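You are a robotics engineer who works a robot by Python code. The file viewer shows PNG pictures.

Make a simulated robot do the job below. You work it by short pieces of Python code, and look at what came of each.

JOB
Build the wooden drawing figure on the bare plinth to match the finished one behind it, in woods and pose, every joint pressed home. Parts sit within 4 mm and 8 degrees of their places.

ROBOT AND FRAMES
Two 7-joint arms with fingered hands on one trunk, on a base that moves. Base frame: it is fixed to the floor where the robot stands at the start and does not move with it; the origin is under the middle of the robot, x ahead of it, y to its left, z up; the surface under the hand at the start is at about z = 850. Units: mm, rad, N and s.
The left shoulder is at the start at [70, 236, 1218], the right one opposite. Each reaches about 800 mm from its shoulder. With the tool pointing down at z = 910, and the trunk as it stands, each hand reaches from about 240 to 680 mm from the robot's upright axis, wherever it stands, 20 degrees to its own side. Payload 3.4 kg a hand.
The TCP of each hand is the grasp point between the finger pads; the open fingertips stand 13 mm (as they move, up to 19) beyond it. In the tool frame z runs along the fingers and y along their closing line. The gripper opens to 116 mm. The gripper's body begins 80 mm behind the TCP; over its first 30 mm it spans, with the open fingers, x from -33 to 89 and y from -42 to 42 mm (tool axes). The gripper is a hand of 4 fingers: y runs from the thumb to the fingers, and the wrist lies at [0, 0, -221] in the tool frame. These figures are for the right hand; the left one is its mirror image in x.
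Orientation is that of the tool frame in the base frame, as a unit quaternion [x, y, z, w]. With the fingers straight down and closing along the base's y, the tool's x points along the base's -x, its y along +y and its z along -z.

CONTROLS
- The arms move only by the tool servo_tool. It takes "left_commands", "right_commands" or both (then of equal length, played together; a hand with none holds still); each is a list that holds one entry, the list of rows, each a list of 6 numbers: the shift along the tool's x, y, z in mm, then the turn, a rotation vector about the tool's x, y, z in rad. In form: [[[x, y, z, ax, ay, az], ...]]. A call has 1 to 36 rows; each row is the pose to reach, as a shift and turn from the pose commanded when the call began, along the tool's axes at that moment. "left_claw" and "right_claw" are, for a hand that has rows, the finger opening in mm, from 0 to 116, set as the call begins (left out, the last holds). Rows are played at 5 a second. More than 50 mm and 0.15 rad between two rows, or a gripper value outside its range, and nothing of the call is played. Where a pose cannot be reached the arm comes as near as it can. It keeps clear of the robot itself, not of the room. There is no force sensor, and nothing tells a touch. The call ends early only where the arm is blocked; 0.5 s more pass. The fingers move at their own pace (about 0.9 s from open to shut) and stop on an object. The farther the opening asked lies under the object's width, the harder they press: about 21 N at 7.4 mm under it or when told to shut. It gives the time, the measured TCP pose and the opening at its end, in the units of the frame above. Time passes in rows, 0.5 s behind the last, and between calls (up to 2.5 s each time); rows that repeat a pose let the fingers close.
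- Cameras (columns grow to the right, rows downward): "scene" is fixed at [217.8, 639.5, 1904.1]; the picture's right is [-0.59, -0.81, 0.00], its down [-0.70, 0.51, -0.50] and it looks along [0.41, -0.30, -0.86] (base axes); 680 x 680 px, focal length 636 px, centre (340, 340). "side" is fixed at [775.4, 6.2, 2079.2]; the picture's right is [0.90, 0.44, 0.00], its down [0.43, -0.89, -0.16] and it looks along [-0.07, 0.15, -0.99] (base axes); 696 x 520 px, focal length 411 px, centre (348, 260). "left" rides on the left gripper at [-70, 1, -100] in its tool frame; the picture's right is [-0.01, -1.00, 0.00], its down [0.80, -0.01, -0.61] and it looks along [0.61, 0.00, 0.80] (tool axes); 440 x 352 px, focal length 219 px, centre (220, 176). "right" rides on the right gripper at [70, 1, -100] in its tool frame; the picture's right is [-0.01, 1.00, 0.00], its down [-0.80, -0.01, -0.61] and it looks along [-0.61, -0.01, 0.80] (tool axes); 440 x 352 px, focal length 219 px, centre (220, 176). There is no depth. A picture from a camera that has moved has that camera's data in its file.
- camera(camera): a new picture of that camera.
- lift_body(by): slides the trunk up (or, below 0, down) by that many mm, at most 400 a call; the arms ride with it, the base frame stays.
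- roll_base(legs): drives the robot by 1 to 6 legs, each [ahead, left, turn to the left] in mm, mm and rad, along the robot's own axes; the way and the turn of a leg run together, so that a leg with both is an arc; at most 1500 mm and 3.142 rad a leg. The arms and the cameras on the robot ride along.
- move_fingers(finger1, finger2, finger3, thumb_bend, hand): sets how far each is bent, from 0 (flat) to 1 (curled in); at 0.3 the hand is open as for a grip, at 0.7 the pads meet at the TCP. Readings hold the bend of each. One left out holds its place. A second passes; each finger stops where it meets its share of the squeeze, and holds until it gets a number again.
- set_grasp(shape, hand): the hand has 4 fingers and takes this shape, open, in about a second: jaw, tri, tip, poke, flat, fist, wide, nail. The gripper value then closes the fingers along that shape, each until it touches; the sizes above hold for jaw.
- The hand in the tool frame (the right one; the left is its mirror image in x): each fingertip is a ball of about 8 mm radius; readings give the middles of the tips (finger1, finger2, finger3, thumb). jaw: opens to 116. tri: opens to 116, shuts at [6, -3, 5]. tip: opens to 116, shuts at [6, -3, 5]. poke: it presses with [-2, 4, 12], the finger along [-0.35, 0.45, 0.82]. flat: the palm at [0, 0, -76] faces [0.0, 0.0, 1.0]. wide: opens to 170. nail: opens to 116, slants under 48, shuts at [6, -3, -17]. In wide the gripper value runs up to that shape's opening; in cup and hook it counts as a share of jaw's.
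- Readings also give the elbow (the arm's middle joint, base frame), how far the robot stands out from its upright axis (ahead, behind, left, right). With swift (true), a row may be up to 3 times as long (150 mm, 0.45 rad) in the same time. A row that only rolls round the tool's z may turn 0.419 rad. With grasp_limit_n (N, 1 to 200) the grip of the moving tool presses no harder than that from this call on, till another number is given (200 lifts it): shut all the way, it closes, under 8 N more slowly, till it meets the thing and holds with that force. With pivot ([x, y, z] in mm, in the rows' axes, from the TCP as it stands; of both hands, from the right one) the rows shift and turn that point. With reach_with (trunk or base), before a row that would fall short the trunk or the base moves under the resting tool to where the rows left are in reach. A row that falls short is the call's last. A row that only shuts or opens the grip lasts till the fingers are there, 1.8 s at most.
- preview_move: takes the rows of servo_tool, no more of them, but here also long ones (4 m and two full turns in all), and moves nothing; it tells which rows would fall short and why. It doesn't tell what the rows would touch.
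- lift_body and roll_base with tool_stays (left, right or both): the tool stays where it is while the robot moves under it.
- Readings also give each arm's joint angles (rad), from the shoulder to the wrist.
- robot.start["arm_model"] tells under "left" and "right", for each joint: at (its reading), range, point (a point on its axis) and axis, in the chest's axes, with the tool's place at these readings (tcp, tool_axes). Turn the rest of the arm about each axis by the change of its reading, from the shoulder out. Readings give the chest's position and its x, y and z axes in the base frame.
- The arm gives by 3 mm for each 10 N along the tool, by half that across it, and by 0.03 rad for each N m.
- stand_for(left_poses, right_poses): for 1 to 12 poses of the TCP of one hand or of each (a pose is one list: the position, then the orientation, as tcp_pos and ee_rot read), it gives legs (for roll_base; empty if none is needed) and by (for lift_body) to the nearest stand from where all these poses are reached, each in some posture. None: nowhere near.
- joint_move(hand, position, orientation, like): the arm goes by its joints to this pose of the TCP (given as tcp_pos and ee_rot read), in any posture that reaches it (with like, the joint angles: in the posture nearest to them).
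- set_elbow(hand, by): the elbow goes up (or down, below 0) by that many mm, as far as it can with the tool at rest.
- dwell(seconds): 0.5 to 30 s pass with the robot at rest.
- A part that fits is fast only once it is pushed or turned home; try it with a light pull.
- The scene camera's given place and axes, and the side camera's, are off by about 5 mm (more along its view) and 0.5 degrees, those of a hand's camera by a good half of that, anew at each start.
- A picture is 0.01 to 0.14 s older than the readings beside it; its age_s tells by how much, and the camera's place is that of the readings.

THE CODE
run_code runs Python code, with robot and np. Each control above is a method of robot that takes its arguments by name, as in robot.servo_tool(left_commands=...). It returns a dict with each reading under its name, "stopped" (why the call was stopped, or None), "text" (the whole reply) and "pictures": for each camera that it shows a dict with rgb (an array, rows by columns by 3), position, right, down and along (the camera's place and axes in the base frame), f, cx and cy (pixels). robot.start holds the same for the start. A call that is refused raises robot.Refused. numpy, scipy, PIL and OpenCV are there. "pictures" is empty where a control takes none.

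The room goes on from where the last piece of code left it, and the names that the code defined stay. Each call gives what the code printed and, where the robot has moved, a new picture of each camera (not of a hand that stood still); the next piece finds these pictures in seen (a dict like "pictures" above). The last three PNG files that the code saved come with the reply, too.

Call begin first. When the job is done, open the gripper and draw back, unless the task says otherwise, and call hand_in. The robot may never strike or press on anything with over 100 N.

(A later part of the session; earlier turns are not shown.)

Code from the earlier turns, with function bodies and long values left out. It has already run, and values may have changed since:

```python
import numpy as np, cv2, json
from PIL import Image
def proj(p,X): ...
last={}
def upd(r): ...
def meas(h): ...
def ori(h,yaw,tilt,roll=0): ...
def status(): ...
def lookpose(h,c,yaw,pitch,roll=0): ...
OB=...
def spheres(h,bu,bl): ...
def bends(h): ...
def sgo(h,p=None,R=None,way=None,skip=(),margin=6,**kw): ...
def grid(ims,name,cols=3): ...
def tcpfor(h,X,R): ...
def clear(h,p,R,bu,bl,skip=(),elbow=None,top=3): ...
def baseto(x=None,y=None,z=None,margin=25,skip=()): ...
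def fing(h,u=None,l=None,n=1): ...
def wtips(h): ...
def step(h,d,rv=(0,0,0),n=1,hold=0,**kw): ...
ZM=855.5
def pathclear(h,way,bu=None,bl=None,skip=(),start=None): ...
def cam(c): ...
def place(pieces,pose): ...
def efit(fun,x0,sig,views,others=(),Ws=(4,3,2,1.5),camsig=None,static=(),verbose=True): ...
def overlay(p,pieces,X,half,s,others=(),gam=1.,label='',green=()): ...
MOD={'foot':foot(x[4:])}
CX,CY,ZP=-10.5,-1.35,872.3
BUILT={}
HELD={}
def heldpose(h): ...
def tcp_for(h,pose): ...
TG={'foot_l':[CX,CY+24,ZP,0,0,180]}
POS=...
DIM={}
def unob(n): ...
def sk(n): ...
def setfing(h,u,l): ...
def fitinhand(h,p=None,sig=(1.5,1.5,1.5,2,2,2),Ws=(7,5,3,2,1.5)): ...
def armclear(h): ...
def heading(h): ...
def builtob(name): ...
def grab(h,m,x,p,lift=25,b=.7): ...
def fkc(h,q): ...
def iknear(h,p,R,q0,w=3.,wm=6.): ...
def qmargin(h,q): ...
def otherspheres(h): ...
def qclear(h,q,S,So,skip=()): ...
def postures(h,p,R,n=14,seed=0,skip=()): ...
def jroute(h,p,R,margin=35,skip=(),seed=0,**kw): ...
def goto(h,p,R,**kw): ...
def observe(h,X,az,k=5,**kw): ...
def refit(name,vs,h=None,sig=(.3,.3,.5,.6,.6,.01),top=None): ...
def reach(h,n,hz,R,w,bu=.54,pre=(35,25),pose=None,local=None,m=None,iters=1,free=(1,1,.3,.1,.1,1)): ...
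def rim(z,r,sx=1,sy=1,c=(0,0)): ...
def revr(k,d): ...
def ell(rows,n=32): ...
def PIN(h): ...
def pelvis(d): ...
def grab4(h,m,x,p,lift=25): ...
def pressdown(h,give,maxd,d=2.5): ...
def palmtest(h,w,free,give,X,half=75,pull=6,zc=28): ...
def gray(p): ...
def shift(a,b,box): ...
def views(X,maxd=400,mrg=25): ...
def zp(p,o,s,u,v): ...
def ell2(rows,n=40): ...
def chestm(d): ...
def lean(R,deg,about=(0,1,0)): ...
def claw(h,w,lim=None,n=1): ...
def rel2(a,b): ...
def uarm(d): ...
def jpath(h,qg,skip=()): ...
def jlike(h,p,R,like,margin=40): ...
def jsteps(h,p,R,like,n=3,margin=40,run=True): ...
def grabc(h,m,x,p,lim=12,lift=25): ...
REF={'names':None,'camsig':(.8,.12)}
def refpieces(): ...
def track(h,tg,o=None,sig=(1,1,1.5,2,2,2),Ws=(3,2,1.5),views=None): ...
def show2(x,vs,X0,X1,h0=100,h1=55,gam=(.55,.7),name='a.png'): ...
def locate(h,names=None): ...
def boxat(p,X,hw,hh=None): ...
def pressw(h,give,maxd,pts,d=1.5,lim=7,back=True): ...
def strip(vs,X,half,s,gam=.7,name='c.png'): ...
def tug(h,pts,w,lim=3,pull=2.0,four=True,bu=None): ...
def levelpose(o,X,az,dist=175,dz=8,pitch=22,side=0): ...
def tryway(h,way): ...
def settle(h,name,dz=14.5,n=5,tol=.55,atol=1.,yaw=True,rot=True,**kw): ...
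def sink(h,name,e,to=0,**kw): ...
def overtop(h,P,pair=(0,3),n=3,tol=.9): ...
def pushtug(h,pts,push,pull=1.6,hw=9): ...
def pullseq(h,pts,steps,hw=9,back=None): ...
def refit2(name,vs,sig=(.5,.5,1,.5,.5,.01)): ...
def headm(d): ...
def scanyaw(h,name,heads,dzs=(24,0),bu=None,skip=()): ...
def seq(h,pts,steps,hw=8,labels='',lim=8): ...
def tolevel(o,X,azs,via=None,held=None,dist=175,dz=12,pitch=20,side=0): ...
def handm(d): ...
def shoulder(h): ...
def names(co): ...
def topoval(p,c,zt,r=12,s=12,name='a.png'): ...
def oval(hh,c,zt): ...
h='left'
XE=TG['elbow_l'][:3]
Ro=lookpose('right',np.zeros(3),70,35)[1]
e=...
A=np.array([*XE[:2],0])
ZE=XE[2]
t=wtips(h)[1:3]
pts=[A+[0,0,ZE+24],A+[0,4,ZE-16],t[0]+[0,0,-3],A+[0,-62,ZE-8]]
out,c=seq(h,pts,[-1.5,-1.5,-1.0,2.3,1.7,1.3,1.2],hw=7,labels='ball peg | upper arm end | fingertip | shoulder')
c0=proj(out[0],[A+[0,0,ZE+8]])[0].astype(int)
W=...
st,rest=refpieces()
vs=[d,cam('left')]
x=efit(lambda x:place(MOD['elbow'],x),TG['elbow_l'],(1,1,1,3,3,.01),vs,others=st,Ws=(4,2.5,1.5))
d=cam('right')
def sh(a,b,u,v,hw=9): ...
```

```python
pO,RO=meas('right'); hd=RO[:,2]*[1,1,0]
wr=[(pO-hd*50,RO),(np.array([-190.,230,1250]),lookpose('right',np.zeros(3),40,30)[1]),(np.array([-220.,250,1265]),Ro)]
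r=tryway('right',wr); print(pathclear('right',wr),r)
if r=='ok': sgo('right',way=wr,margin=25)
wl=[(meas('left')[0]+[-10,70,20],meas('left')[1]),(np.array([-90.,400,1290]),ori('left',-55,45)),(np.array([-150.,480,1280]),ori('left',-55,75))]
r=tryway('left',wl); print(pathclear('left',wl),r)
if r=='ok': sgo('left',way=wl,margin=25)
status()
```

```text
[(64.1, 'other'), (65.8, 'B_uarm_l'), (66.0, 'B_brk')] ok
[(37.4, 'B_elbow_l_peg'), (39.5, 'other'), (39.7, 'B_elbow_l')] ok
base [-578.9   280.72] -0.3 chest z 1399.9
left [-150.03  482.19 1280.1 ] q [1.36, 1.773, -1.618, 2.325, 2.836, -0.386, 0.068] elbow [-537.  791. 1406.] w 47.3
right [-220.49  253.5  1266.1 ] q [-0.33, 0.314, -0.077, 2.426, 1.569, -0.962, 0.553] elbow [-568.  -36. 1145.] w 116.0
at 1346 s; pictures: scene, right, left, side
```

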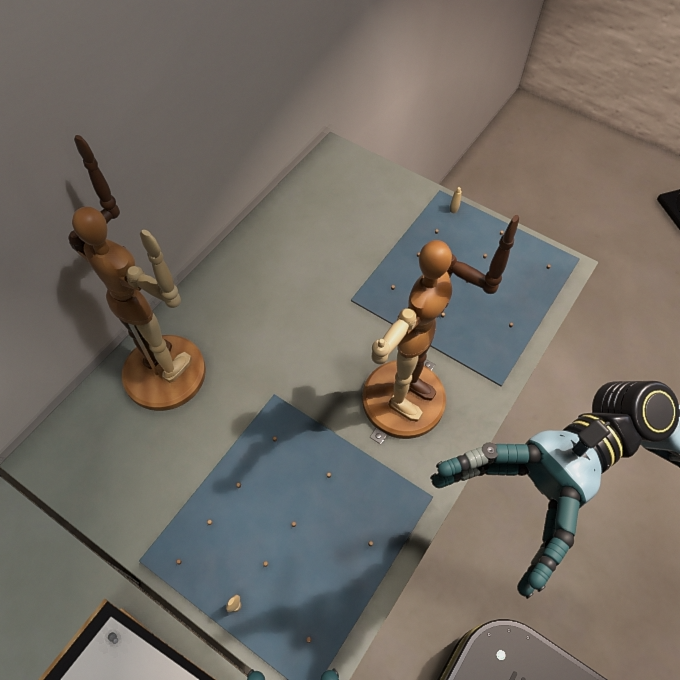

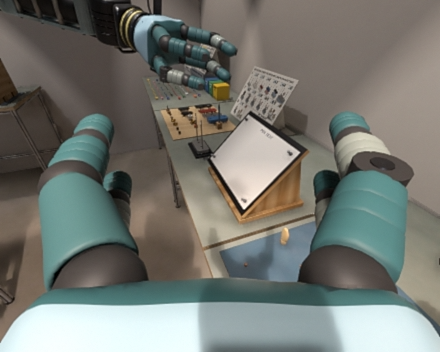

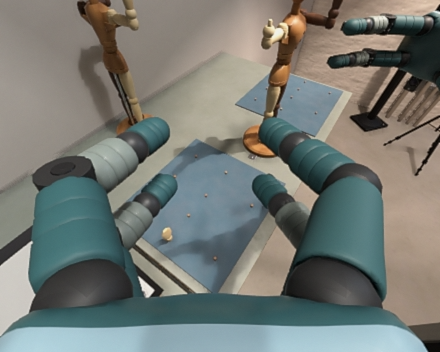

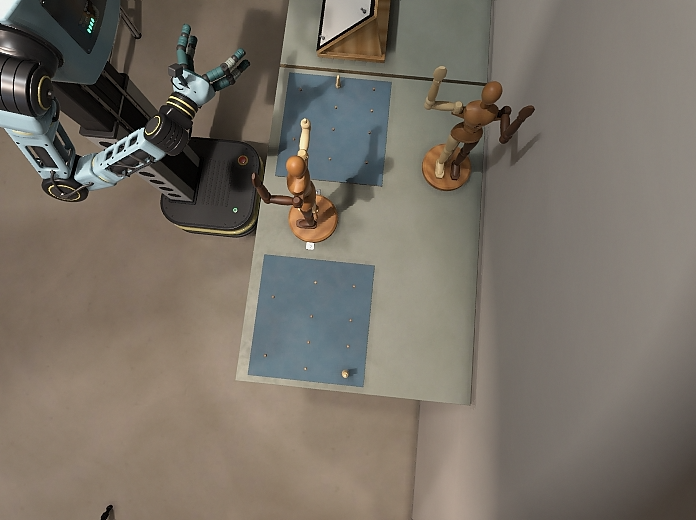

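```python
h='right'; setfing(h,.54,.54)
baseto(-570,-40,1400,margin=30)
status(); print(armclear('left'),armclear('right'))
TG['fore_l']=np.array([*XE[:2],1227.8,0,0,0]); print(POS['fore_l'],DIM['fore'])
for hd_ in(-20,-10,0,10,20,30):
    R=ori(h,hd_,68); p_=tcpfor(h,TG['fore_l'][:3]+[0,0,36],R); pp_=tcpfor(h,np.r_[POS['fore_l'],ZM+36],R)
    print(hd_,clear(h,p_,R,.54,.56)[:2],clear(h,pp_,R,.54,.56,skip=sk('fore_l'))[:1],round(np.linalg.norm(pp_-221*R[:,2]-shoulder(h)+[0,0,170])))
```

```text
base [-569.71  -42.83] 0.2 chest z 1400.8
left [-138.98  159.34 1280.8 ] q [1.356, 1.772, -1.614, 2.325, 2.831, -0.384, 0.075] elbow [-526.  470. 1407.] w 47.3
right [-209.21  -71.03 1266.5 ] q [-0.332, 0.318, -0.066, 2.426, 1.581, -0.967, 0.552] elbow [-558. -362. 1148.] w 47.6
[(104.0, 'B_elbow_l'), (107.8, 'B_elbow_l_peg'), (110.7, 'B_uarm_l')] [(82.5, 'B_hand_d'), (84.6, 'B_fore_d'), (86.8, 'B_elbow_d')]
[ 136.07 -446.66] [ 7.32  9.09  9.82  8.5   6.8  58.35  3.55 10.73]
-20 [(28.5, 'B_elbow_l_peg'), (30.7, 'B_elbow_l')] [(27.9, 'table')] 516
-10 [(28.5, 'B_elbow_l_peg'), (30.7, 'B_elbow_l')] [(27.9, 'table')] 516
0 [(28.5, 'B_elbow_l_peg'), (30.7, 'B_elbow_l')] [(27.9, 'table')] 523
10 [(28.5, 'B_elbow_l_peg'), (30.7, 'B_elbow_l')] [(27.9, 'table')] 538
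20 [(28.0, 'B_head'), (28.5, 'B_elbow_l_peg')] [(27.9, 'table')] 559
30 [(23.3, 'B_head'), (28.5, 'B_elbow_l_peg')] [(27.9, 'table')] 585
at 1351 s; pictures: scene, right, left, side
```

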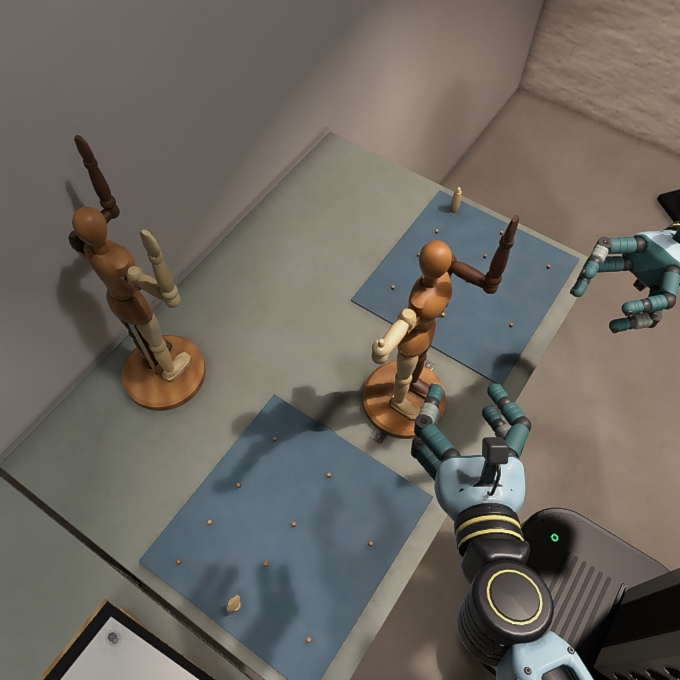

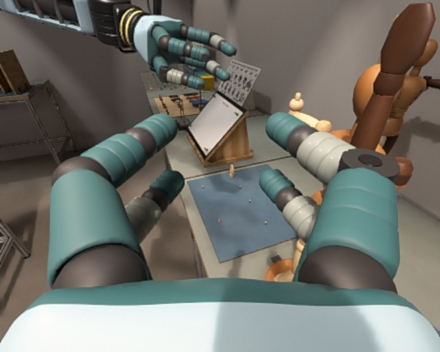

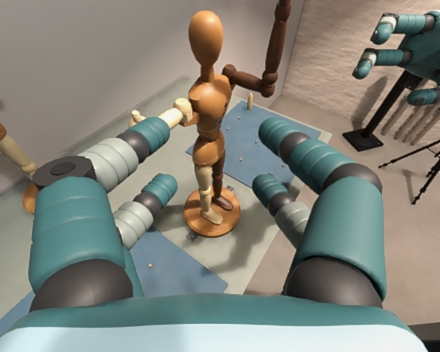

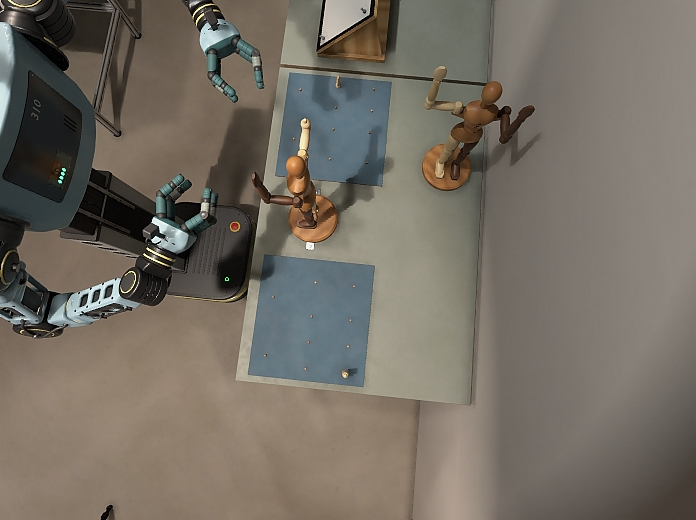

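```python
p=cam('left'); p['extra']=np.zeros(6)
def pcs(ns): return sum([place(MOD[BUILT[n][0]],BUILT[n][1]) for n in ns],[])
allp=pcs(BUILT)
efit(lambda x:[],[0],[1],[p],static=allp,camsig=(3,.3),Ws=(6,4,2.5,1.5),verbose=False); print(p['extra'])
for n in ['thigh_l','thigh_d','pelvis','chest','head','fore_d','elbow_l']:
    oth=pcs([k for k in BUILT if k!=n])
    x=efit(lambda x:place(MOD[BUILT[n][0]],x),BUILT[n][1],(.3,.3,2,.2,.2,.2),[p],others=oth,Ws=(3,2,1.5),verbose=False); print(n,(x-BUILT[n][1])[:3])
grid([overlay(p,[],np.array([CX,CY,1130]),75,7,green=allp)],'a.png')
RF=ori(h,5,68); XG=np.r_[POS['fore_l'],ZM+36]; pG=tcpfor(h,XG,RF)
way=[(np.array([-170.,-220,1260]),ori(h,50,72)),(np.array([10.,-400,1200]),RF)]
r=tryway(h,way); print(pathclear(h,way),r)
if r=='ok':
    sgo(h,way=way,margin=30); baseto(z=1220,margin=30)
status()
```

```text
[-3.08  0.5   0.87  0.14  0.26  0.39]
thigh_l [-0.11 -0.05 -0.63]
thigh_d [0.28 0.13 1.27]
pelvis [ 0.05 -0.1  -2.29]
chest [ 0.03 -0.1  -0.03]
head [ 0.25 -0.18  0.34]
fore_d [ 0.04 -0.08  0.57]
elbow_l [0.04 0.06 0.06]
[(82.5, 'B_hand_d'), (84.7, 'B_fore_d'), (86.8, 'B_elbow_d')] ok
base [-569.74  -42.93] 0.2 chest z 1219.1
left [-139.05  160.33 1098.5 ] q [1.353, 1.773, -1.613, 2.327, 2.833, -0.384, 0.072] elbow [-529.  469. 1223.] w 47.3
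right [  10.22 -399.38 1018.3 ] q [0.0, 0.429, 0.262, 2.021, 0.63, -0.904, 1.435] elbow [-473. -398.  973.] w 48.1
at 1357 s; pictures: scene, right, left, side, a.png
```

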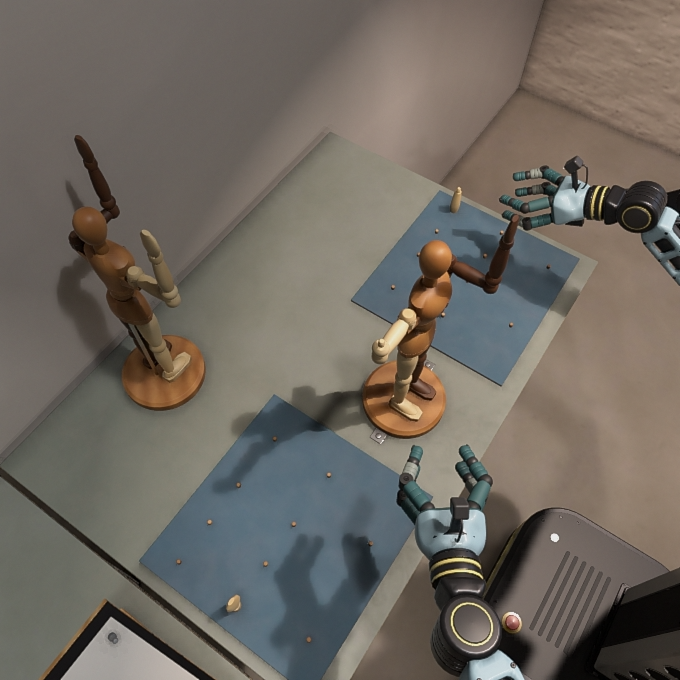

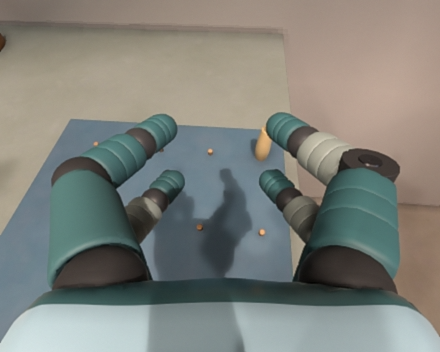

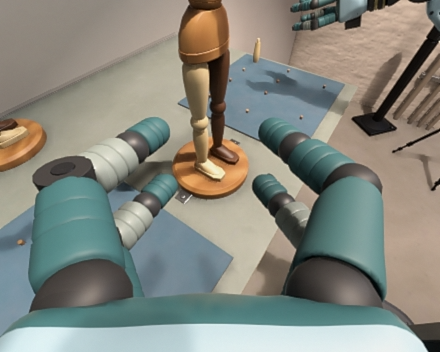

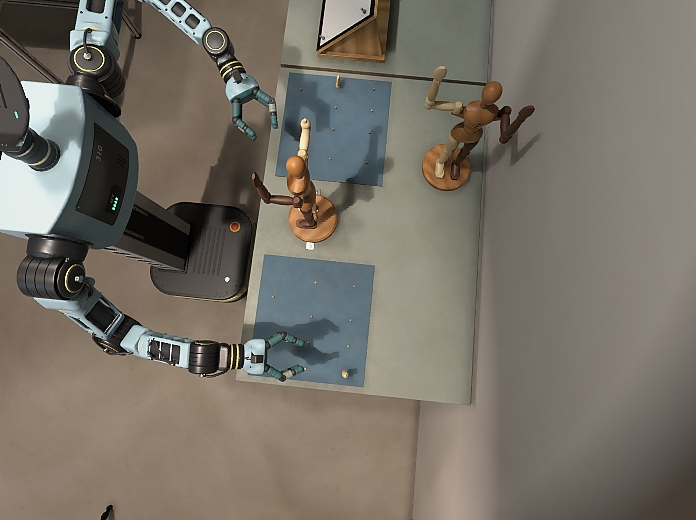

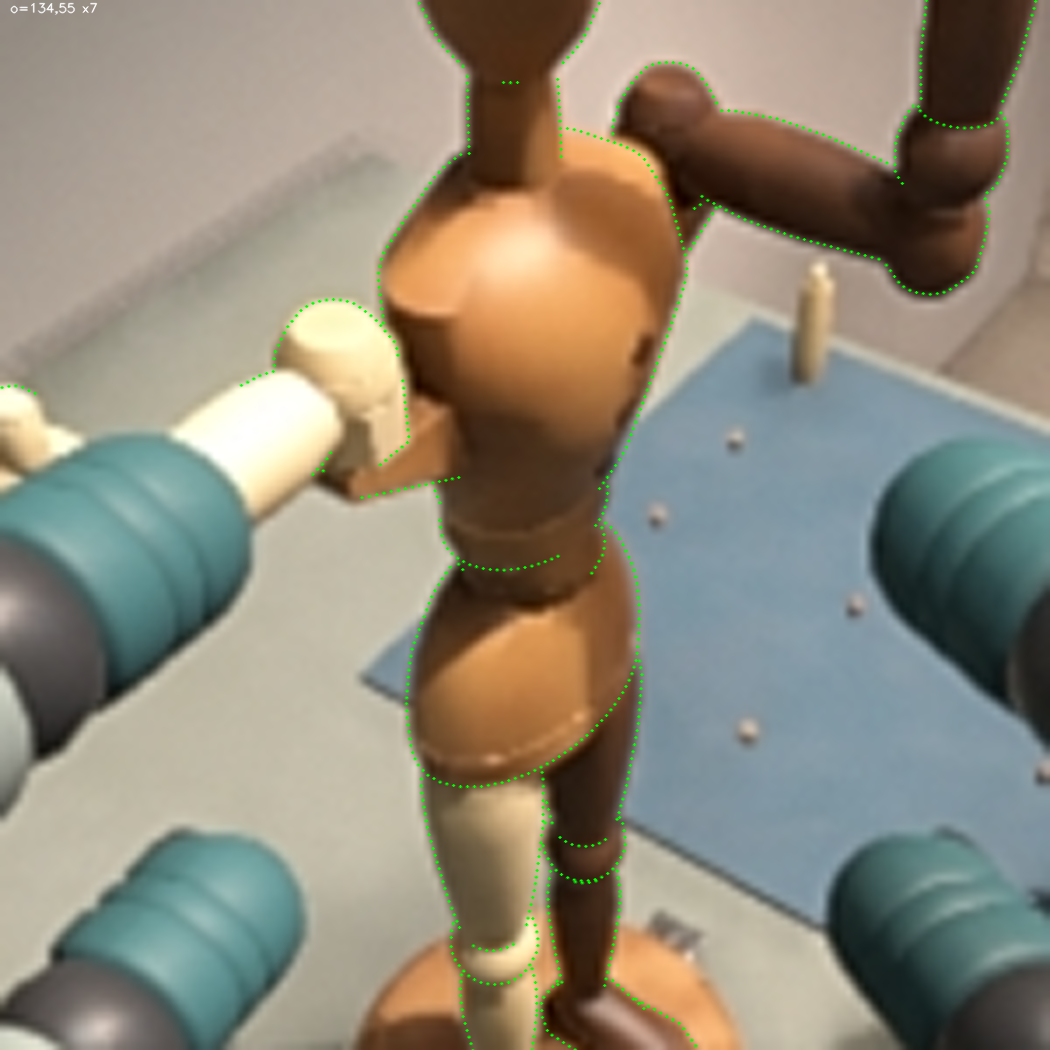

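```python
x,p=reach(h,'fore_l',36,RF,42,pre=(40,20),free=(1,1,.3,.1,.1,.01))
print(x, wtips(h)[1:3])
```

```text
fit [ 135.71 -446.16  856.35   -0.03    0.07   -0.  ] sd [0.26 0.1  0.28 0.09 0.1  0.01] n/med [(113, 0.33)]
n 14 extra [ 0.3  0.3 -0.  -0.   0.1 -0. ] part [ 135.31 -446.15  856.98   -0.14    0.07   -0.  ] to go [ 0.51 -0.55 -0.19]
[(12.5, 'fore_l'), (22.0, 'fore_l_peg'), (29.7, 'table')]
[ 135.31 -446.15  856.98   -0.14    0.07   -0.  ] [[ 137.29 -476.34  894.12]
 [ 132.08 -414.46  894.38]]
at 1361 s; pictures: scene, right, side, a.png
```

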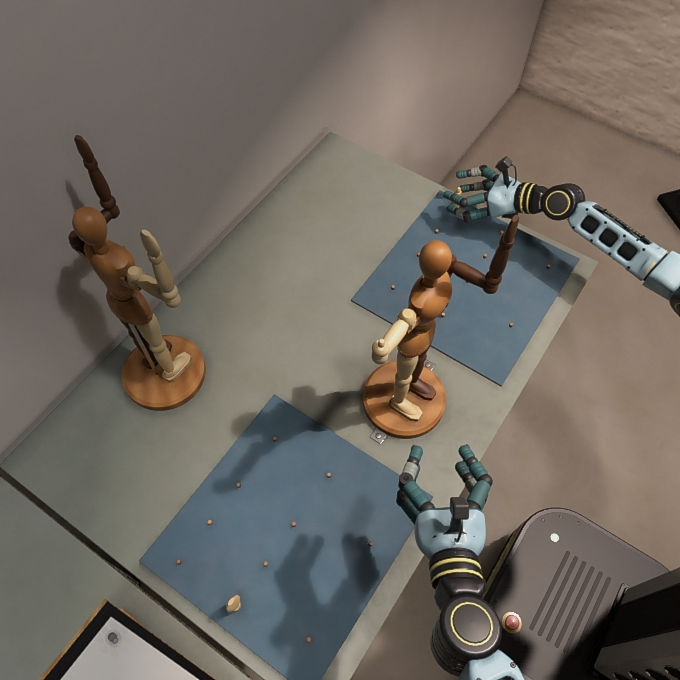

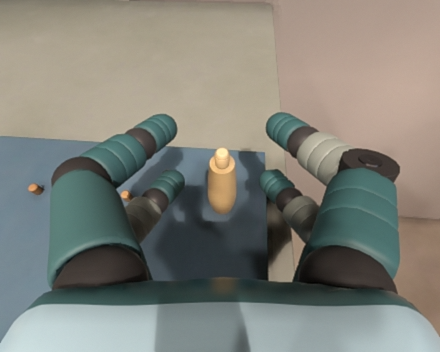

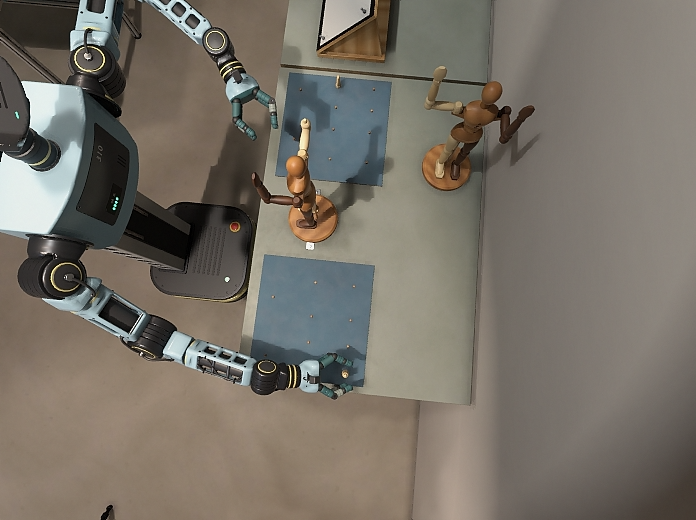

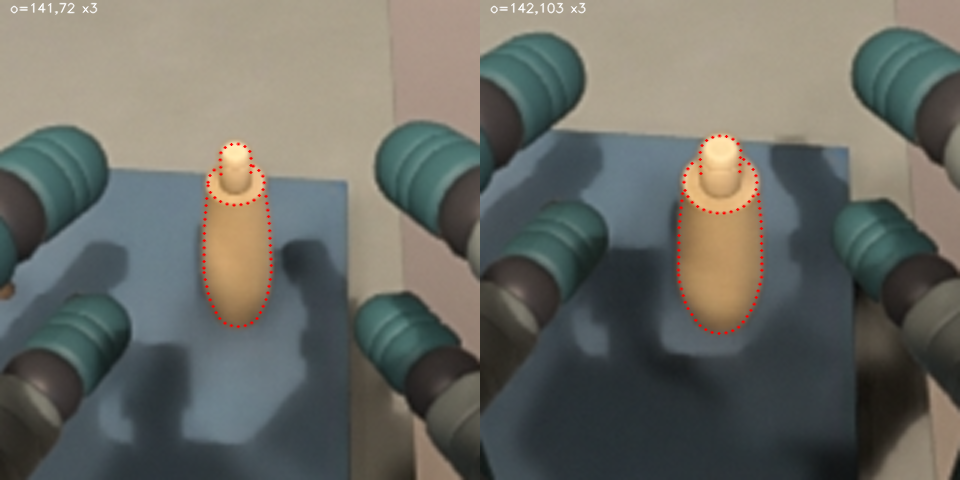

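```python
r=grab(h,'fore',x,p,lift=25)
p=fitinhand(h,sig=(1.5,1.5,1.5,2,2,.01))
xx=heldpose(h); print(xx, bends(h))
grid([overlay(p,place(MOD['fore'],xx),xx[:3]+[0,0,35],60,5,green=[])],'a.png')
```

```text
closed [-19.4  14.3   7.3 -19.  -14.8   6.6] [0.54, 0.65, 0.64, 0.54]
lifted [-19.4  14.3   7.3 -19.  -14.8   6.6]
fit [ 134.09 -447.48  882.04   -0.52    0.54   -0.16] sd [0.26 0.12 0.63 0.15 0.26 0.01] n/med [(105, 0.22)]
in-hand change [-1.06 -1.48  1.19 -0.35  0.46 -0.  ]
[ 134.09 -447.48  882.04   -0.52    0.54   -0.16] (0.54, 0.645)
at 1365 s; pictures: scene, right, side, a.png
```

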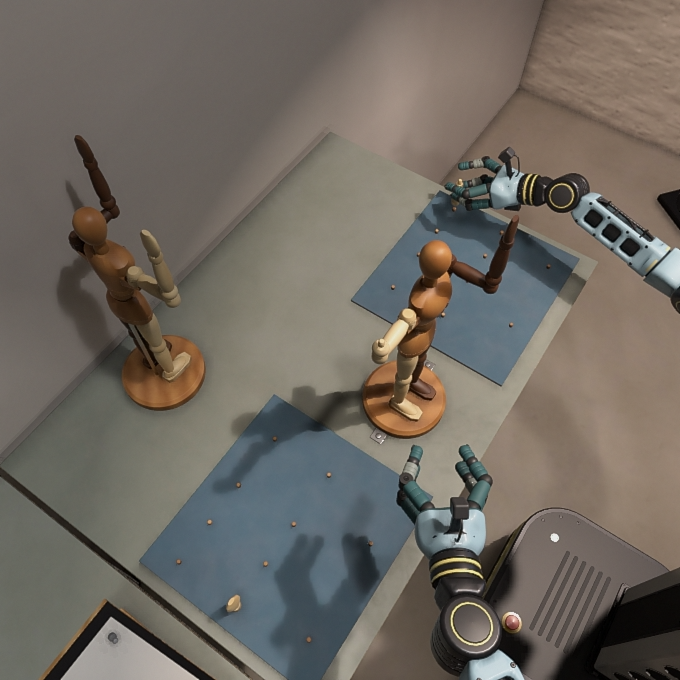

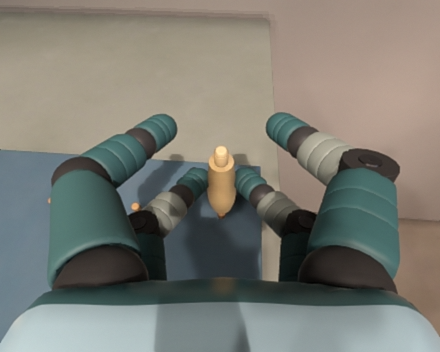

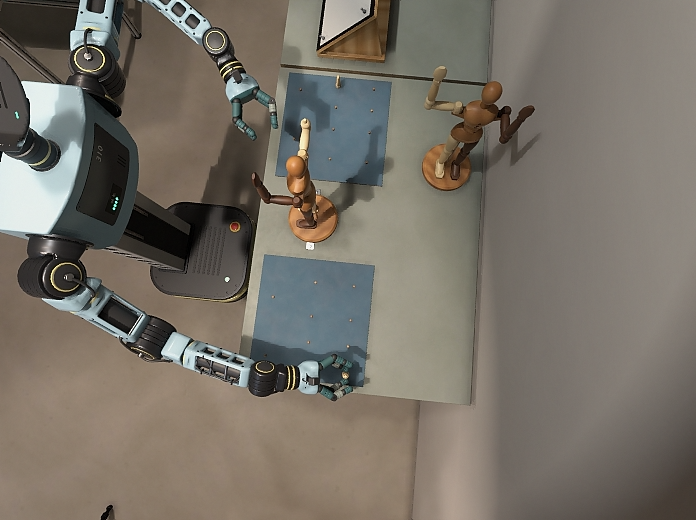

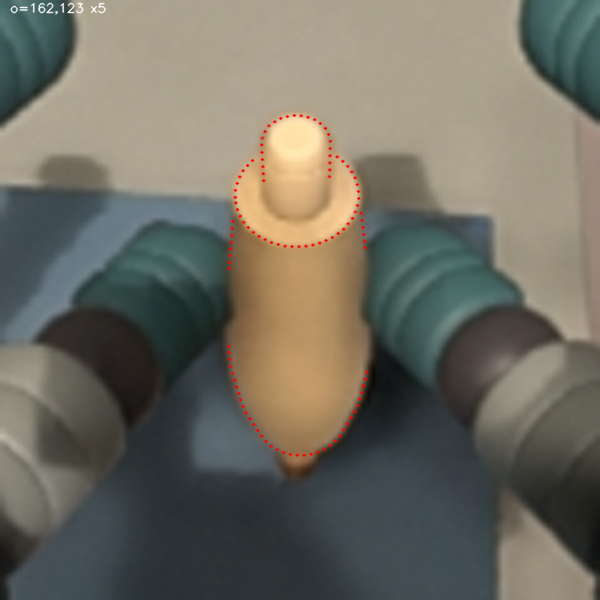

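```python
unob('fore_l'); OB.pop('fore_l_peg',None)
sgo(h,way=[(meas(h)[0]+[-5,0,40],RF),(np.array([20.,-410,1060]),RF)],margin=15)
baseto(z=1400,margin=30)
way=[(np.array([-150.,-240,1280]),ori(h,45,68)),(np.array([-205.,-90,1285]),ori(h,62,68))]
r=tryway(h,way); print(pathclear(h,way),r)
if r=='ok':
    sgo(h,way=way,margin=30); baseto(-585,230,1400,margin=30)
status()
xx=heldpose(h); print(xx,heading(h))
for hd_ in(0,10,20):
    pg,Rg=tcp_for(h,np.r_[TG['fore_l'][:2],TG['fore_l'][2]+24,0,0,xx[5]+hd_-heading(h)]); hd=Rg[:,2]*[1,1,0]
    way=[(pg-hd*60+[0,10,15],Rg),(pg+[0,0,8],Rg),(pg,Rg)]
    print(hd_,pg.round(),pathclear(h,way),tryway(h,way))
```

```text
[(80.9, 'B_hand_d'), (85.9, 'B_fore_d'), (110.0, 'B_elbow_d')] right hand would fall short: row 6, 7, 8 (row 6: joint 4 at its end (1 is at the shoulder); short by 51.0 mm and 0.087 rad; the last pose is in reach with the t
base [-569.74  -42.93] 0.2 chest z 1398.2
left [-137.82  160.2  1277.8 ] q [1.356, 1.773, -1.607, 2.328, 2.826, -0.386, 0.082] elbow [-528.  472. 1401.] w 47.3
right [  21.43 -410.38 1239.2 ] q [0.106, 0.511, 0.257, 2.016, 0.653, -0.998, 1.501] elbow [-449. -414. 1166.] w 48.1
[  19.04 -412.8  1184.44   -0.58    0.55   -0.06] 4.917249393130893
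0 [  -9.  122. 1307.] [(-21.6, 'B_hand_d'), (-17.0, 'B_fore_d'), (-6.3, 'other')] ok
10 [  -9.  122. 1307.] [(-22.1, 'B_hand_d'), (-16.7, 'B_fore_d'), (3.5, 'other')] ok
20 [  -9.  122. 1307.] [(-24.4, 'B_hand_d'), (-16.7, 'B_fore_d'), (5.9, 'B_head')] ok
at 1369 s; pictures: scene, right, left, side
```

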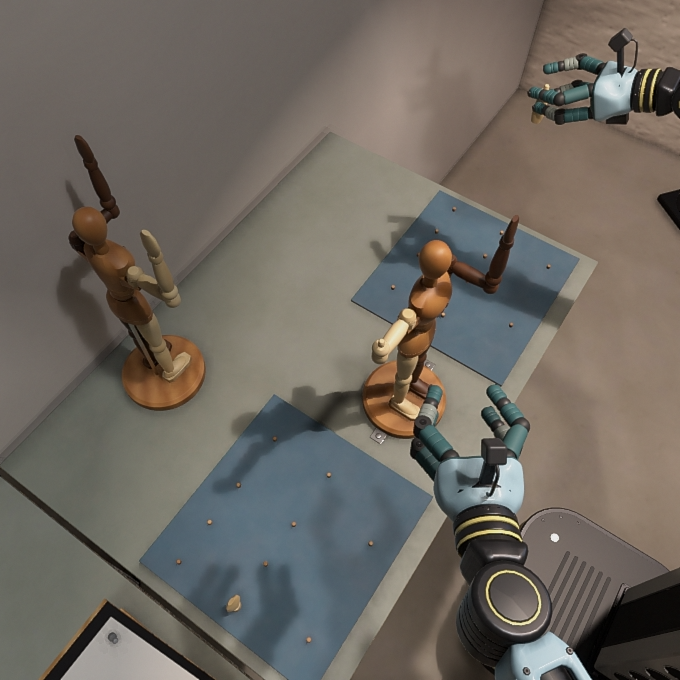

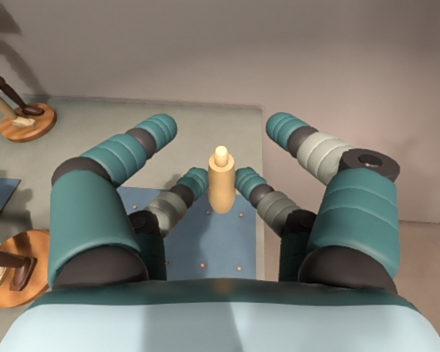

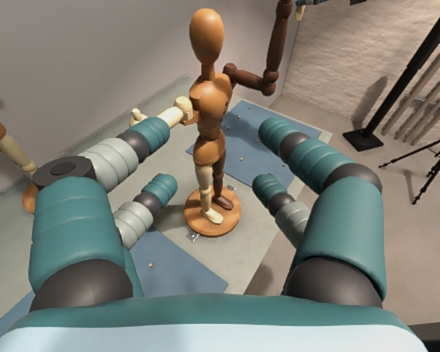

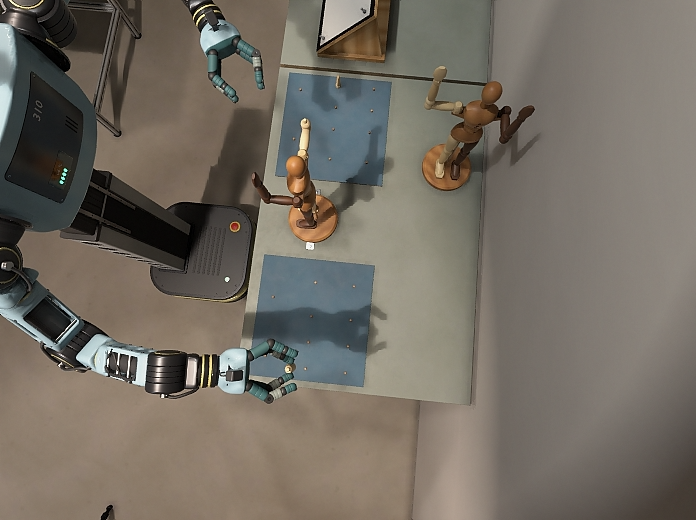

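```python
way=[(np.array([-90.,-260,1270]),ori(h,55,68)),(np.array([-195.,-140,1280]),ori(h,90,68))]
r=tryway(h,way); print(pathclear(h,way),r)
assert r=='ok'
sgo(h,way=way,margin=30); baseto(-585,240,1400,margin=30)
status()
xx=heldpose(h); print(xx,heading(h))
for hd_ in(0,10,20):
    pg,Rg=tcp_for(h,np.r_[TG['fore_l'][:2],TG['fore_l'][2]+24,0,0,xx[5]+hd_-heading(h)]); hd=Rg[:,2]*[1,1,0]
    way=[(np.array([-110.,180,1315]),ori(h,55,68)),(pg-hd*25+[0,25,15],Rg),(pg+[0,0,8],Rg),(pg,Rg)]
    print(hd_,pg.round(),round(np.linalg.norm(pg-221*Rg[:,2]-shoulder(h))),pathclear(h,way),tryway(h,way))
```

```text
[(91.1, 'B_hand_d'), (95.2, 'B_fore_d'), (115.4, 'B_elbow_d')] ok
base [-584.65  240.36] 0.2 chest z 1397.2
left [-152.61  440.89 1278.4 ] q [1.354, 1.773, -1.606, 2.33, 2.822, -0.384, 0.087] elbow [-543.  752. 1401.] w 47.3
right [-209.    140.35 1280.3 ] q [0.206, 0.642, 0.002, 2.206, 1.831, -1.482, 0.805] elbow [-441. -156. 1190.] w 48.1
[-207.13  137.57 1225.54   -0.79   -0.17   85.23] 90.34994618219935
0 [  -9.  122. 1307.] 321 [(41.7, 'B_elbow_l_peg'), (46.4, 'B_elbow_l'), (56.5, 'B_head')] ok
10 [  -9.  122. 1307.] 313 [(41.7, 'B_elbow_l_peg'), (46.4, 'B_elbow_l'), (48.3, 'B_head')] ok
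20 [  -9.  122. 1307.] 315 [(41.7, 'B_elbow_l_peg'), (41.8, 'B_head'), (46.4, 'B_elbow_l')] ok
at 1375 s; pictures: scene, right, left, side
```

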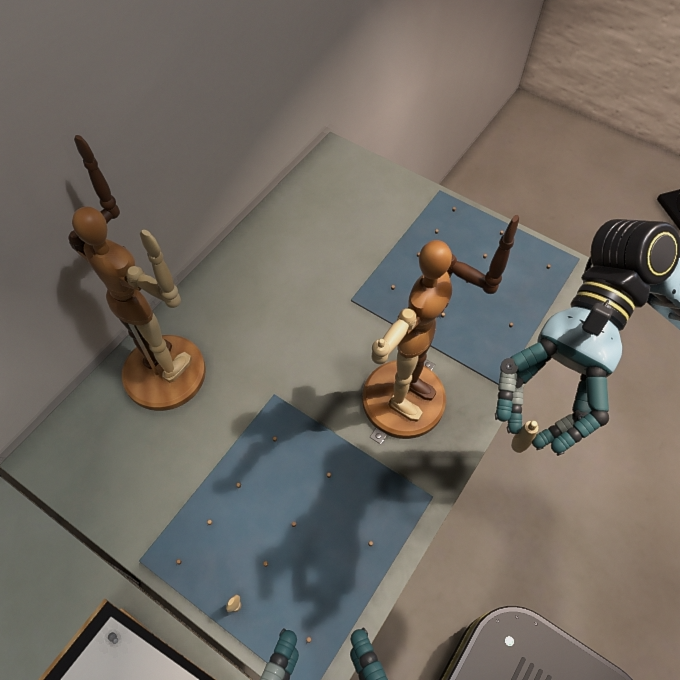

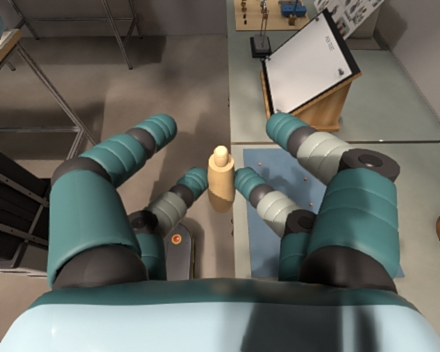

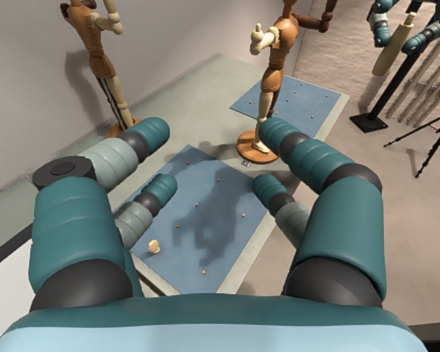

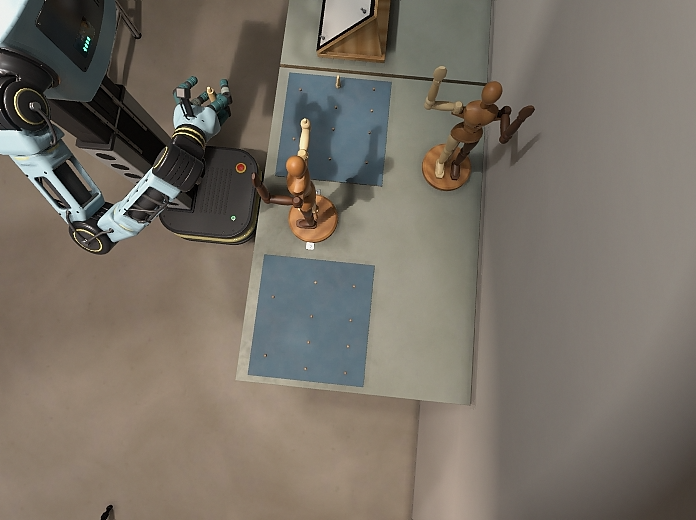

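```python
hd_=10
pg,Rg=tcp_for(h,np.r_[TG['fore_l'][:2],TG['fore_l'][2]+24,0,0,xx[5]+hd_-heading(h)]); hd=Rg[:,2]*[1,1,0]
way=[(np.array([-110.,180,1315]),ori(h,55,68)),(pg-hd*25+[0,25,15],Rg),(pg+[0,0,8],Rg),(pg,Rg)]
sgo(h,way=way,margin=25,hold=1)
TG['fore_l'][5]=heldpose(h)[5]; pg0=tcp_for(h,TG['fore_l']); print(armclear(h))
upd(robot.set_grasp(shape='jaw',hand='left'))
X=TG['fore_l'][:3]+[0,0,3]
tolevel('left',X,(-80,-70,-90,-60),held=pg0,dist=180,via=[(np.array([-70.,330,1230]),lookpose('left',np.zeros(3),-65,35)[1])])
status()
REF['names']=['chest','pelvis','uarm_l','elbow_l','neck','head']
x,e,vs=track(h,TG['fore_l'],Ws=(5,3,2,1.5),sig=(1,1,1,1.5,1.5,.01)); print(e,REF['off'])
show2(x,vs,X,X+[0,0,10])
```

```text
[(42.0, 'B_elbow_l_peg'), (46.8, 'B_elbow_l'), (51.1, 'B_head')]
-80 [ -23.  183. 1206.] [(63.5, 'B_uarm_l'), (64.9, 'other'), (68.3, 'B_elbow_l')] 42 left hand would fall short: row 1, 2, 3, 4, 5, 6 (row 1: joint 5 at its end (1 is at the shoulder); short by 19.0 mm and 0.035 rad; another posture of the arm r
-70 [ -33.  180. 1206.] [(63.5, 'B_uarm_l'), (66.7, 'other'), (68.3, 'B_elbow_l')] 44 left hand would fall short: row 1, 2, 3, 4, 5, 6 (row 1: joint 5 at its end (1 is at the shoulder); short by 19.0 mm and 0.035 rad; another posture of the arm r
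-90 [ -12.  184. 1206.] [(63.5, 'B_uarm_l'), (63.5, 'other'), (68.3, 'B_elbow_l')] 42 left hand would fall short: row 1, 2, 3, 4, 5, 6, 7 (row 1: joint 5 at its end (1 is at the shoulder); short by 19.0 mm and 0.035 rad; another posture of the ar
-60 [ -43.  175. 1206.] [(63.5, 'B_uarm_l'), (68.3, 'B_elbow_l'), (69.6, 'other')] 46 left hand would fall short: row 1, 2, 3, 4, 5, 6, 7 (row 1: joint 5 at its end (1 is at the shoulder); short by 19.0 mm and 0.035 rad; another posture of the ar
Traceback (most recent call last):
  File "code259", line 8, in <module>
    tolevel('left',X,(-80,-70,-90,-60),held=pg0,dist=180,via=[(np.array([-70.,330,1230]),lookpose('left',np.zeros(3),-65,35)[1])])
    ~~~~~~~^^^^^^^^^^^^^^^^^^^^^^^^^^^^^^^^^^^^^^^^^^^^^^^^^^^^^^^^^^^^^^^^^^^^^^^^^^^^^^^^^^^^^^^^^^^^^^^^^^^^^^^^^^^^^^^^^^^^^^^
  File "code205", line 13, in tolevel
    sgo(o,way=res[0],margin=10,hold=1)
              ~~~^^^
IndexError: list index out of range
at 1381 s; pictures: scene, right, left, side
```

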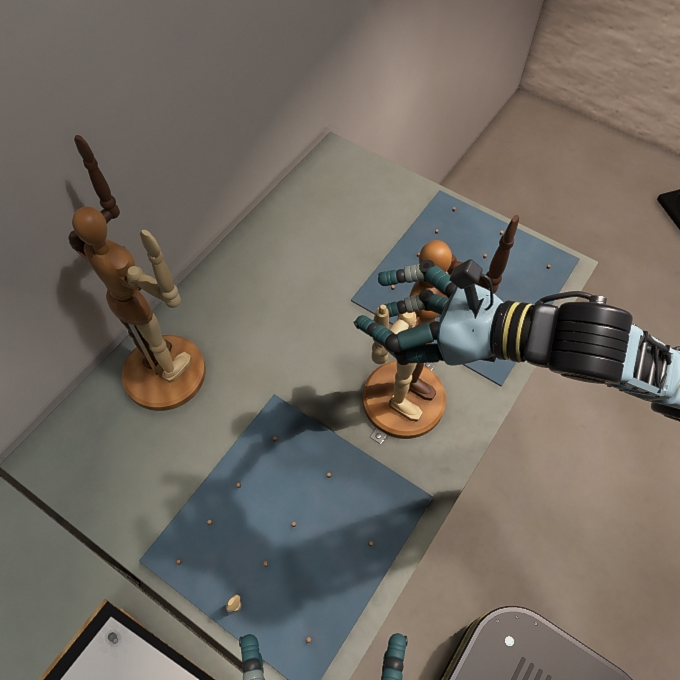

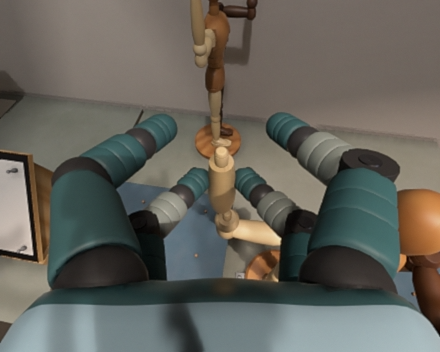

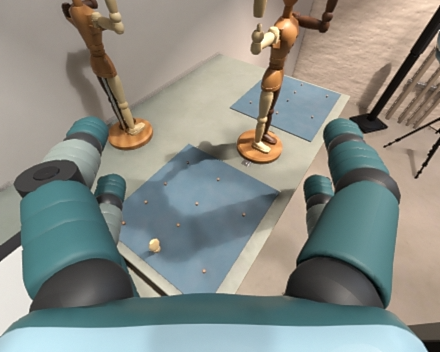

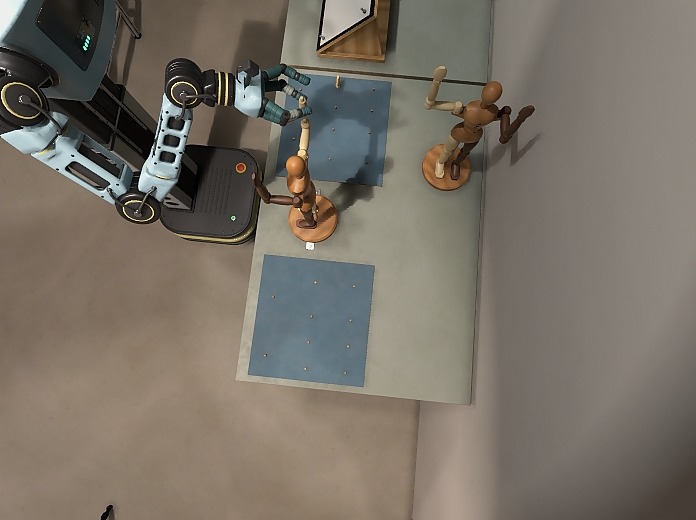

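```python
o='left'; qc=np.array(last['left_joint angles']); Sx=spheres(o,*bends(o)); So=otherspheres(o)
for az in(-80,-65):
    pO,RO=levelpose(o,X,az,dist=180,dz=12,pitch=20); hd=RO[:,2]*[1,1,0]; pm=pO-hd*170
    ps=postures(o,pO,RO,n=12); print(az,[(round(a[0],2),a[1].round(2).tolist()) for a in ps[:3]])
    for a in postures(o,pm,RO,n=12)[:8]:
        L=[qclear(o,qc+(a[1]-qc)*t,Sx,So) for t in np.linspace(0,1,15)]
        print('  ',pm.round(),round(a[0],2),a[1].round(2),round(min(l[0] for l in L)),round(min(l[1][2] for l in L)))
```

```text
-80 [(np.float64(0.65), [1.1, 0.37, -1.66, 1.03, 0.53, 0.98, 2.3]), (np.float64(0.65), [1.14, 0.36, -1.73, 1.03, 0.6, 1.0, 2.27]), (np.float64(0.65), [1.16, 0.36, -1.76, 1.03, 0.64, 1.01, 2.26])]
   [ -51.  342. 1206.] 0.61 [ 1.16  0.78 -1.78  1.23  0.53  1.21  2.34] 78 1206
   [ -51.  342. 1206.] 0.6 [ 1.14  0.78 -1.76  1.23  0.52  1.2   2.35] 78 1206
   [ -51.  342. 1206.] 0.57 [ 1.08  0.79 -1.66  1.23  0.45  1.19  2.38] 78 1206
   [ -51.  342. 1206.] 0.57 [ 0.38  0.29 -0.15  1.23  2.2  -1.36 -0.05] 78 1206
   [ -51.  342. 1206.] 0.56 [ 0.38  0.28 -0.14  1.23  2.19 -1.37 -0.05] 78 1206
   [ -51.  342. 1206.] 0.55 [ 1.03  0.79 -1.57  1.23  0.38  1.17  2.42] 78 1206
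   [ -51.  342. 1206.] 0.52 [ 0.37  0.24 -0.09  1.23  2.13 -1.4  -0.03] 78 1206
   [ -51.  342. 1206.] 0.5 [ 0.37  0.21 -0.04  1.23  2.08 -1.43 -0.01] 78 1206
-65 [(np.float64(0.68), [0.86, 0.5, -1.4, 1.4, 0.64, 0.61, 1.92]), (np.float64(0.67), [0.92, 0.5, -1.48, 1.4, 0.74, 0.64, 1.86]), (np.float64(0.67), [0.93, 0.51, -1.5, 1.4, 0.77, 0.65, 1.85])]
   [-107.  324. 1206.] 0.69 [ 0.61  1.   -1.22  1.76  0.47  0.75  2.06] 120 1206
   [-107.  324. 1206.] 0.68 [ 0.69  1.01 -1.32  1.76  0.55  0.77  2.01] 116 1206
   [-107.  324. 1206.] 0.68 [ 0.7   1.01 -1.34  1.76  0.56  0.78  2.  ] 115 1206
   [-107.  324. 1206.] 0.67 [ 0.77  1.02 -1.42  1.76  0.62  0.8   1.96] 112 1206
   [-107.  324. 1206.] 0.67 [ 0.86  1.03 -1.54  1.76  0.69  0.82  1.92] 109 1206
   [-107.  324. 1206.] 0.66 [ 0.88  1.03 -1.55  1.76  0.7   0.83  1.91] 109 1206
   [-107.  324. 1206.] 0.66 [ 0.92  1.03 -1.6   1.76  0.73  0.84  1.89] 108 1206
   [-107.  324. 1206.] 0.59 [-0.05  0.27 -0.09  1.76  2.12 -0.99 -0.06] 76 1206
at 1381 s; pictures: none, as the robot has not moved
```

```python
pO,RO=levelpose(o,X,-65,dist=180,dz=12,pitch=20)
jlike(o,np.array([-120.,385,1225]),RO,np.array([0.8,1.2,-1.45,1.8,0.65,0.9,1.95]),margin=70)
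tolevel('left',X,(-78,-70,-60),held=pg0,dist=180)
status()
REF['names']=['chest','pelvis','uarm_l','elbow_l','neck','head']
x,e,vs=track(h,TG['fore_l'],Ws=(5,3,2,1.5),sig=(1,1,1,1.5,1.5,.01)); print(e,REF['off'])
show2(x,vs,X,X+[0,0,10])
```

```text
goal [ 0.83  1.21 -1.48  1.82  0.61  0.91  2.05] clear 117.2 box [-155.  385. 1225.] [ -34.  501. 1279.]
Traceback (most recent call last):
  File "code261", line 2, in <module>
    jlike(o,np.array([-120.,385,1225]),RO,np.array([0.8,1.2,-1.45,1.8,0.65,0.9,1.95]),margin=70)
    ~~~~~^^^^^^^^^^^^^^^^^^^^^^^^^^^^^^^^^^^^^^^^^^^^^^^^^^^^^^^^^^^^^^^^^^^^^^^^^^^^^^^^^^^^^^^
  File "code141", line 9, in jlike
    jm(h,p,R,like=qg); print('->',last[h+'_joint angles'],meas(h)[0])
    ~~^^^^^^^^^^^^^^^
  File "code8", line 6, in jm
    return upd(robot.joint_move(**a))
               ~~~~~~~~~~~~~~~~^^^^^
Refused: it found no way there; nothing moved
at 1381 s; pictures: scene, side
```

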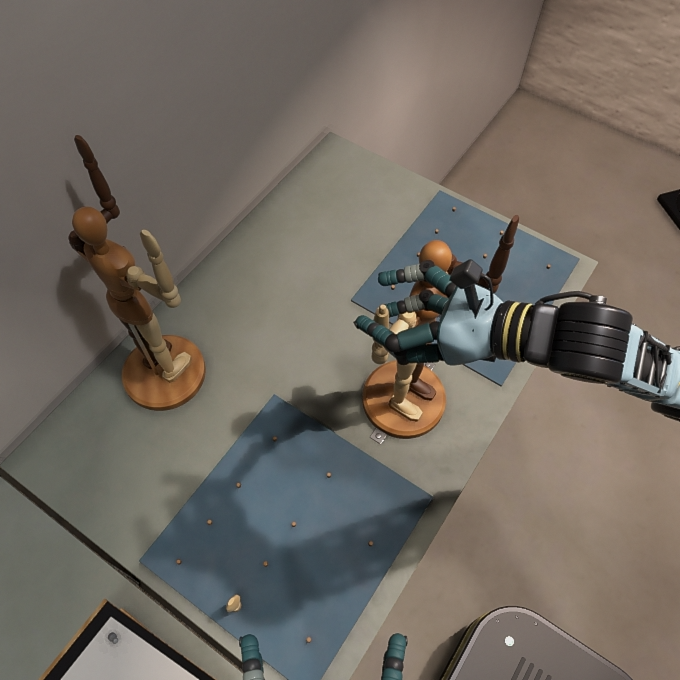

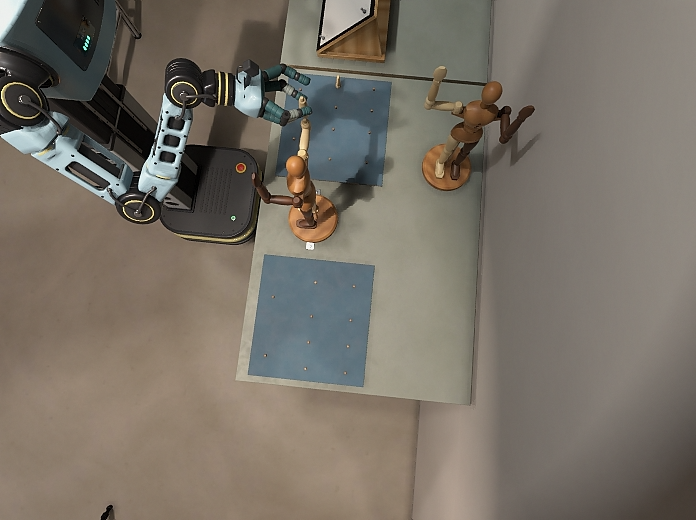

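```python
upd(robot.set_elbow(hand='left',by=-200)); status()
tolevel('left',X,(-75,-65,-55),held=pg0,dist=180,via=[(np.array([-90.,340,1230]),lookpose('left',np.zeros(3),-62,35)[1])])
status()
REF['names']=['chest','pelvis','uarm_l','elbow_l','neck','head']
x,e,vs=track(h,TG['fore_l'],Ws=(5,3,2,1.5),sig=(1,1,1,1.5,1.5,.01)); print(e,REF['off'])
show2(x,vs,X,X+[0,0,10])
```

```text
base [-584.75  240.39] 0.2 chest z 1397.3
left [-152.1   444.64 1278.2 ] q [2.414, 1.96, -2.522, 2.33, 2.169, -0.578, 0.625] elbow [-557.  739. 1316.] w 115.8
right [  -8.81  124.63 1307.6 ] q [0.506, 0.37, -0.466, 2.218, 0.096, -1.363, 2.08] elbow [-366.  -79. 1183.] w 48.2
-75 [ -28.  181. 1206.] [(64.6, 'B_uarm_l'), (66.1, 'other'), (69.3, 'B_elbow_l')] 44 left hand would fall short: row 1, 2, 3, 4, 5, 6, 7 (row 1: joint 3, 5 at its end (1 is at the shoulder); short by 10.0 mm and 0.017 rad; another posture of the
-65 [ -38.  177. 1206.] [(64.6, 'B_uarm_l'), (68.7, 'other'), (69.3, 'B_elbow_l')] 46 left hand would fall short: row 1, 2, 3, 4, 5, 6, 7 (row 1: joint 3, 5 at its end (1 is at the shoulder); short by 10.0 mm and 0.017 rad; another posture of the
-55 [ -48.  172. 1206.] [(64.6, 'B_uarm_l'), (69.3, 'B_elbow_l'), (71.7, 'other')] 48 left hand would fall short: row 1, 2, 3, 4, 5, 6, 7 (row 1: joint 3, 5 at its end (1 is at the shoulder); short by 10.0 mm and 0.017 rad; another posture of the
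Traceback (most recent call last):
  File "code262", line 2, in <module>
    tolevel('left',X,(-75,-65,-55),held=pg0,dist=180,via=[(np.array([-90.,340,1230]),lookpose('left',np.zeros(3),-62,35)[1])])
    ~~~~~~~^^^^^^^^^^^^^^^^^^^^^^^^^^^^^^^^^^^^^^^^^^^^^^^^^^^^^^^^^^^^^^^^^^^^^^^^^^^^^^^^^^^^^^^^^^^^^^^^^^^^^^^^^^^^^^^^^^^
  File "code205", line 13, in tolevel
    sgo(o,way=res[0],margin=10,hold=1)
              ~~~^^^
IndexError: list index out of range
at 1382 s; pictures: scene, side
```

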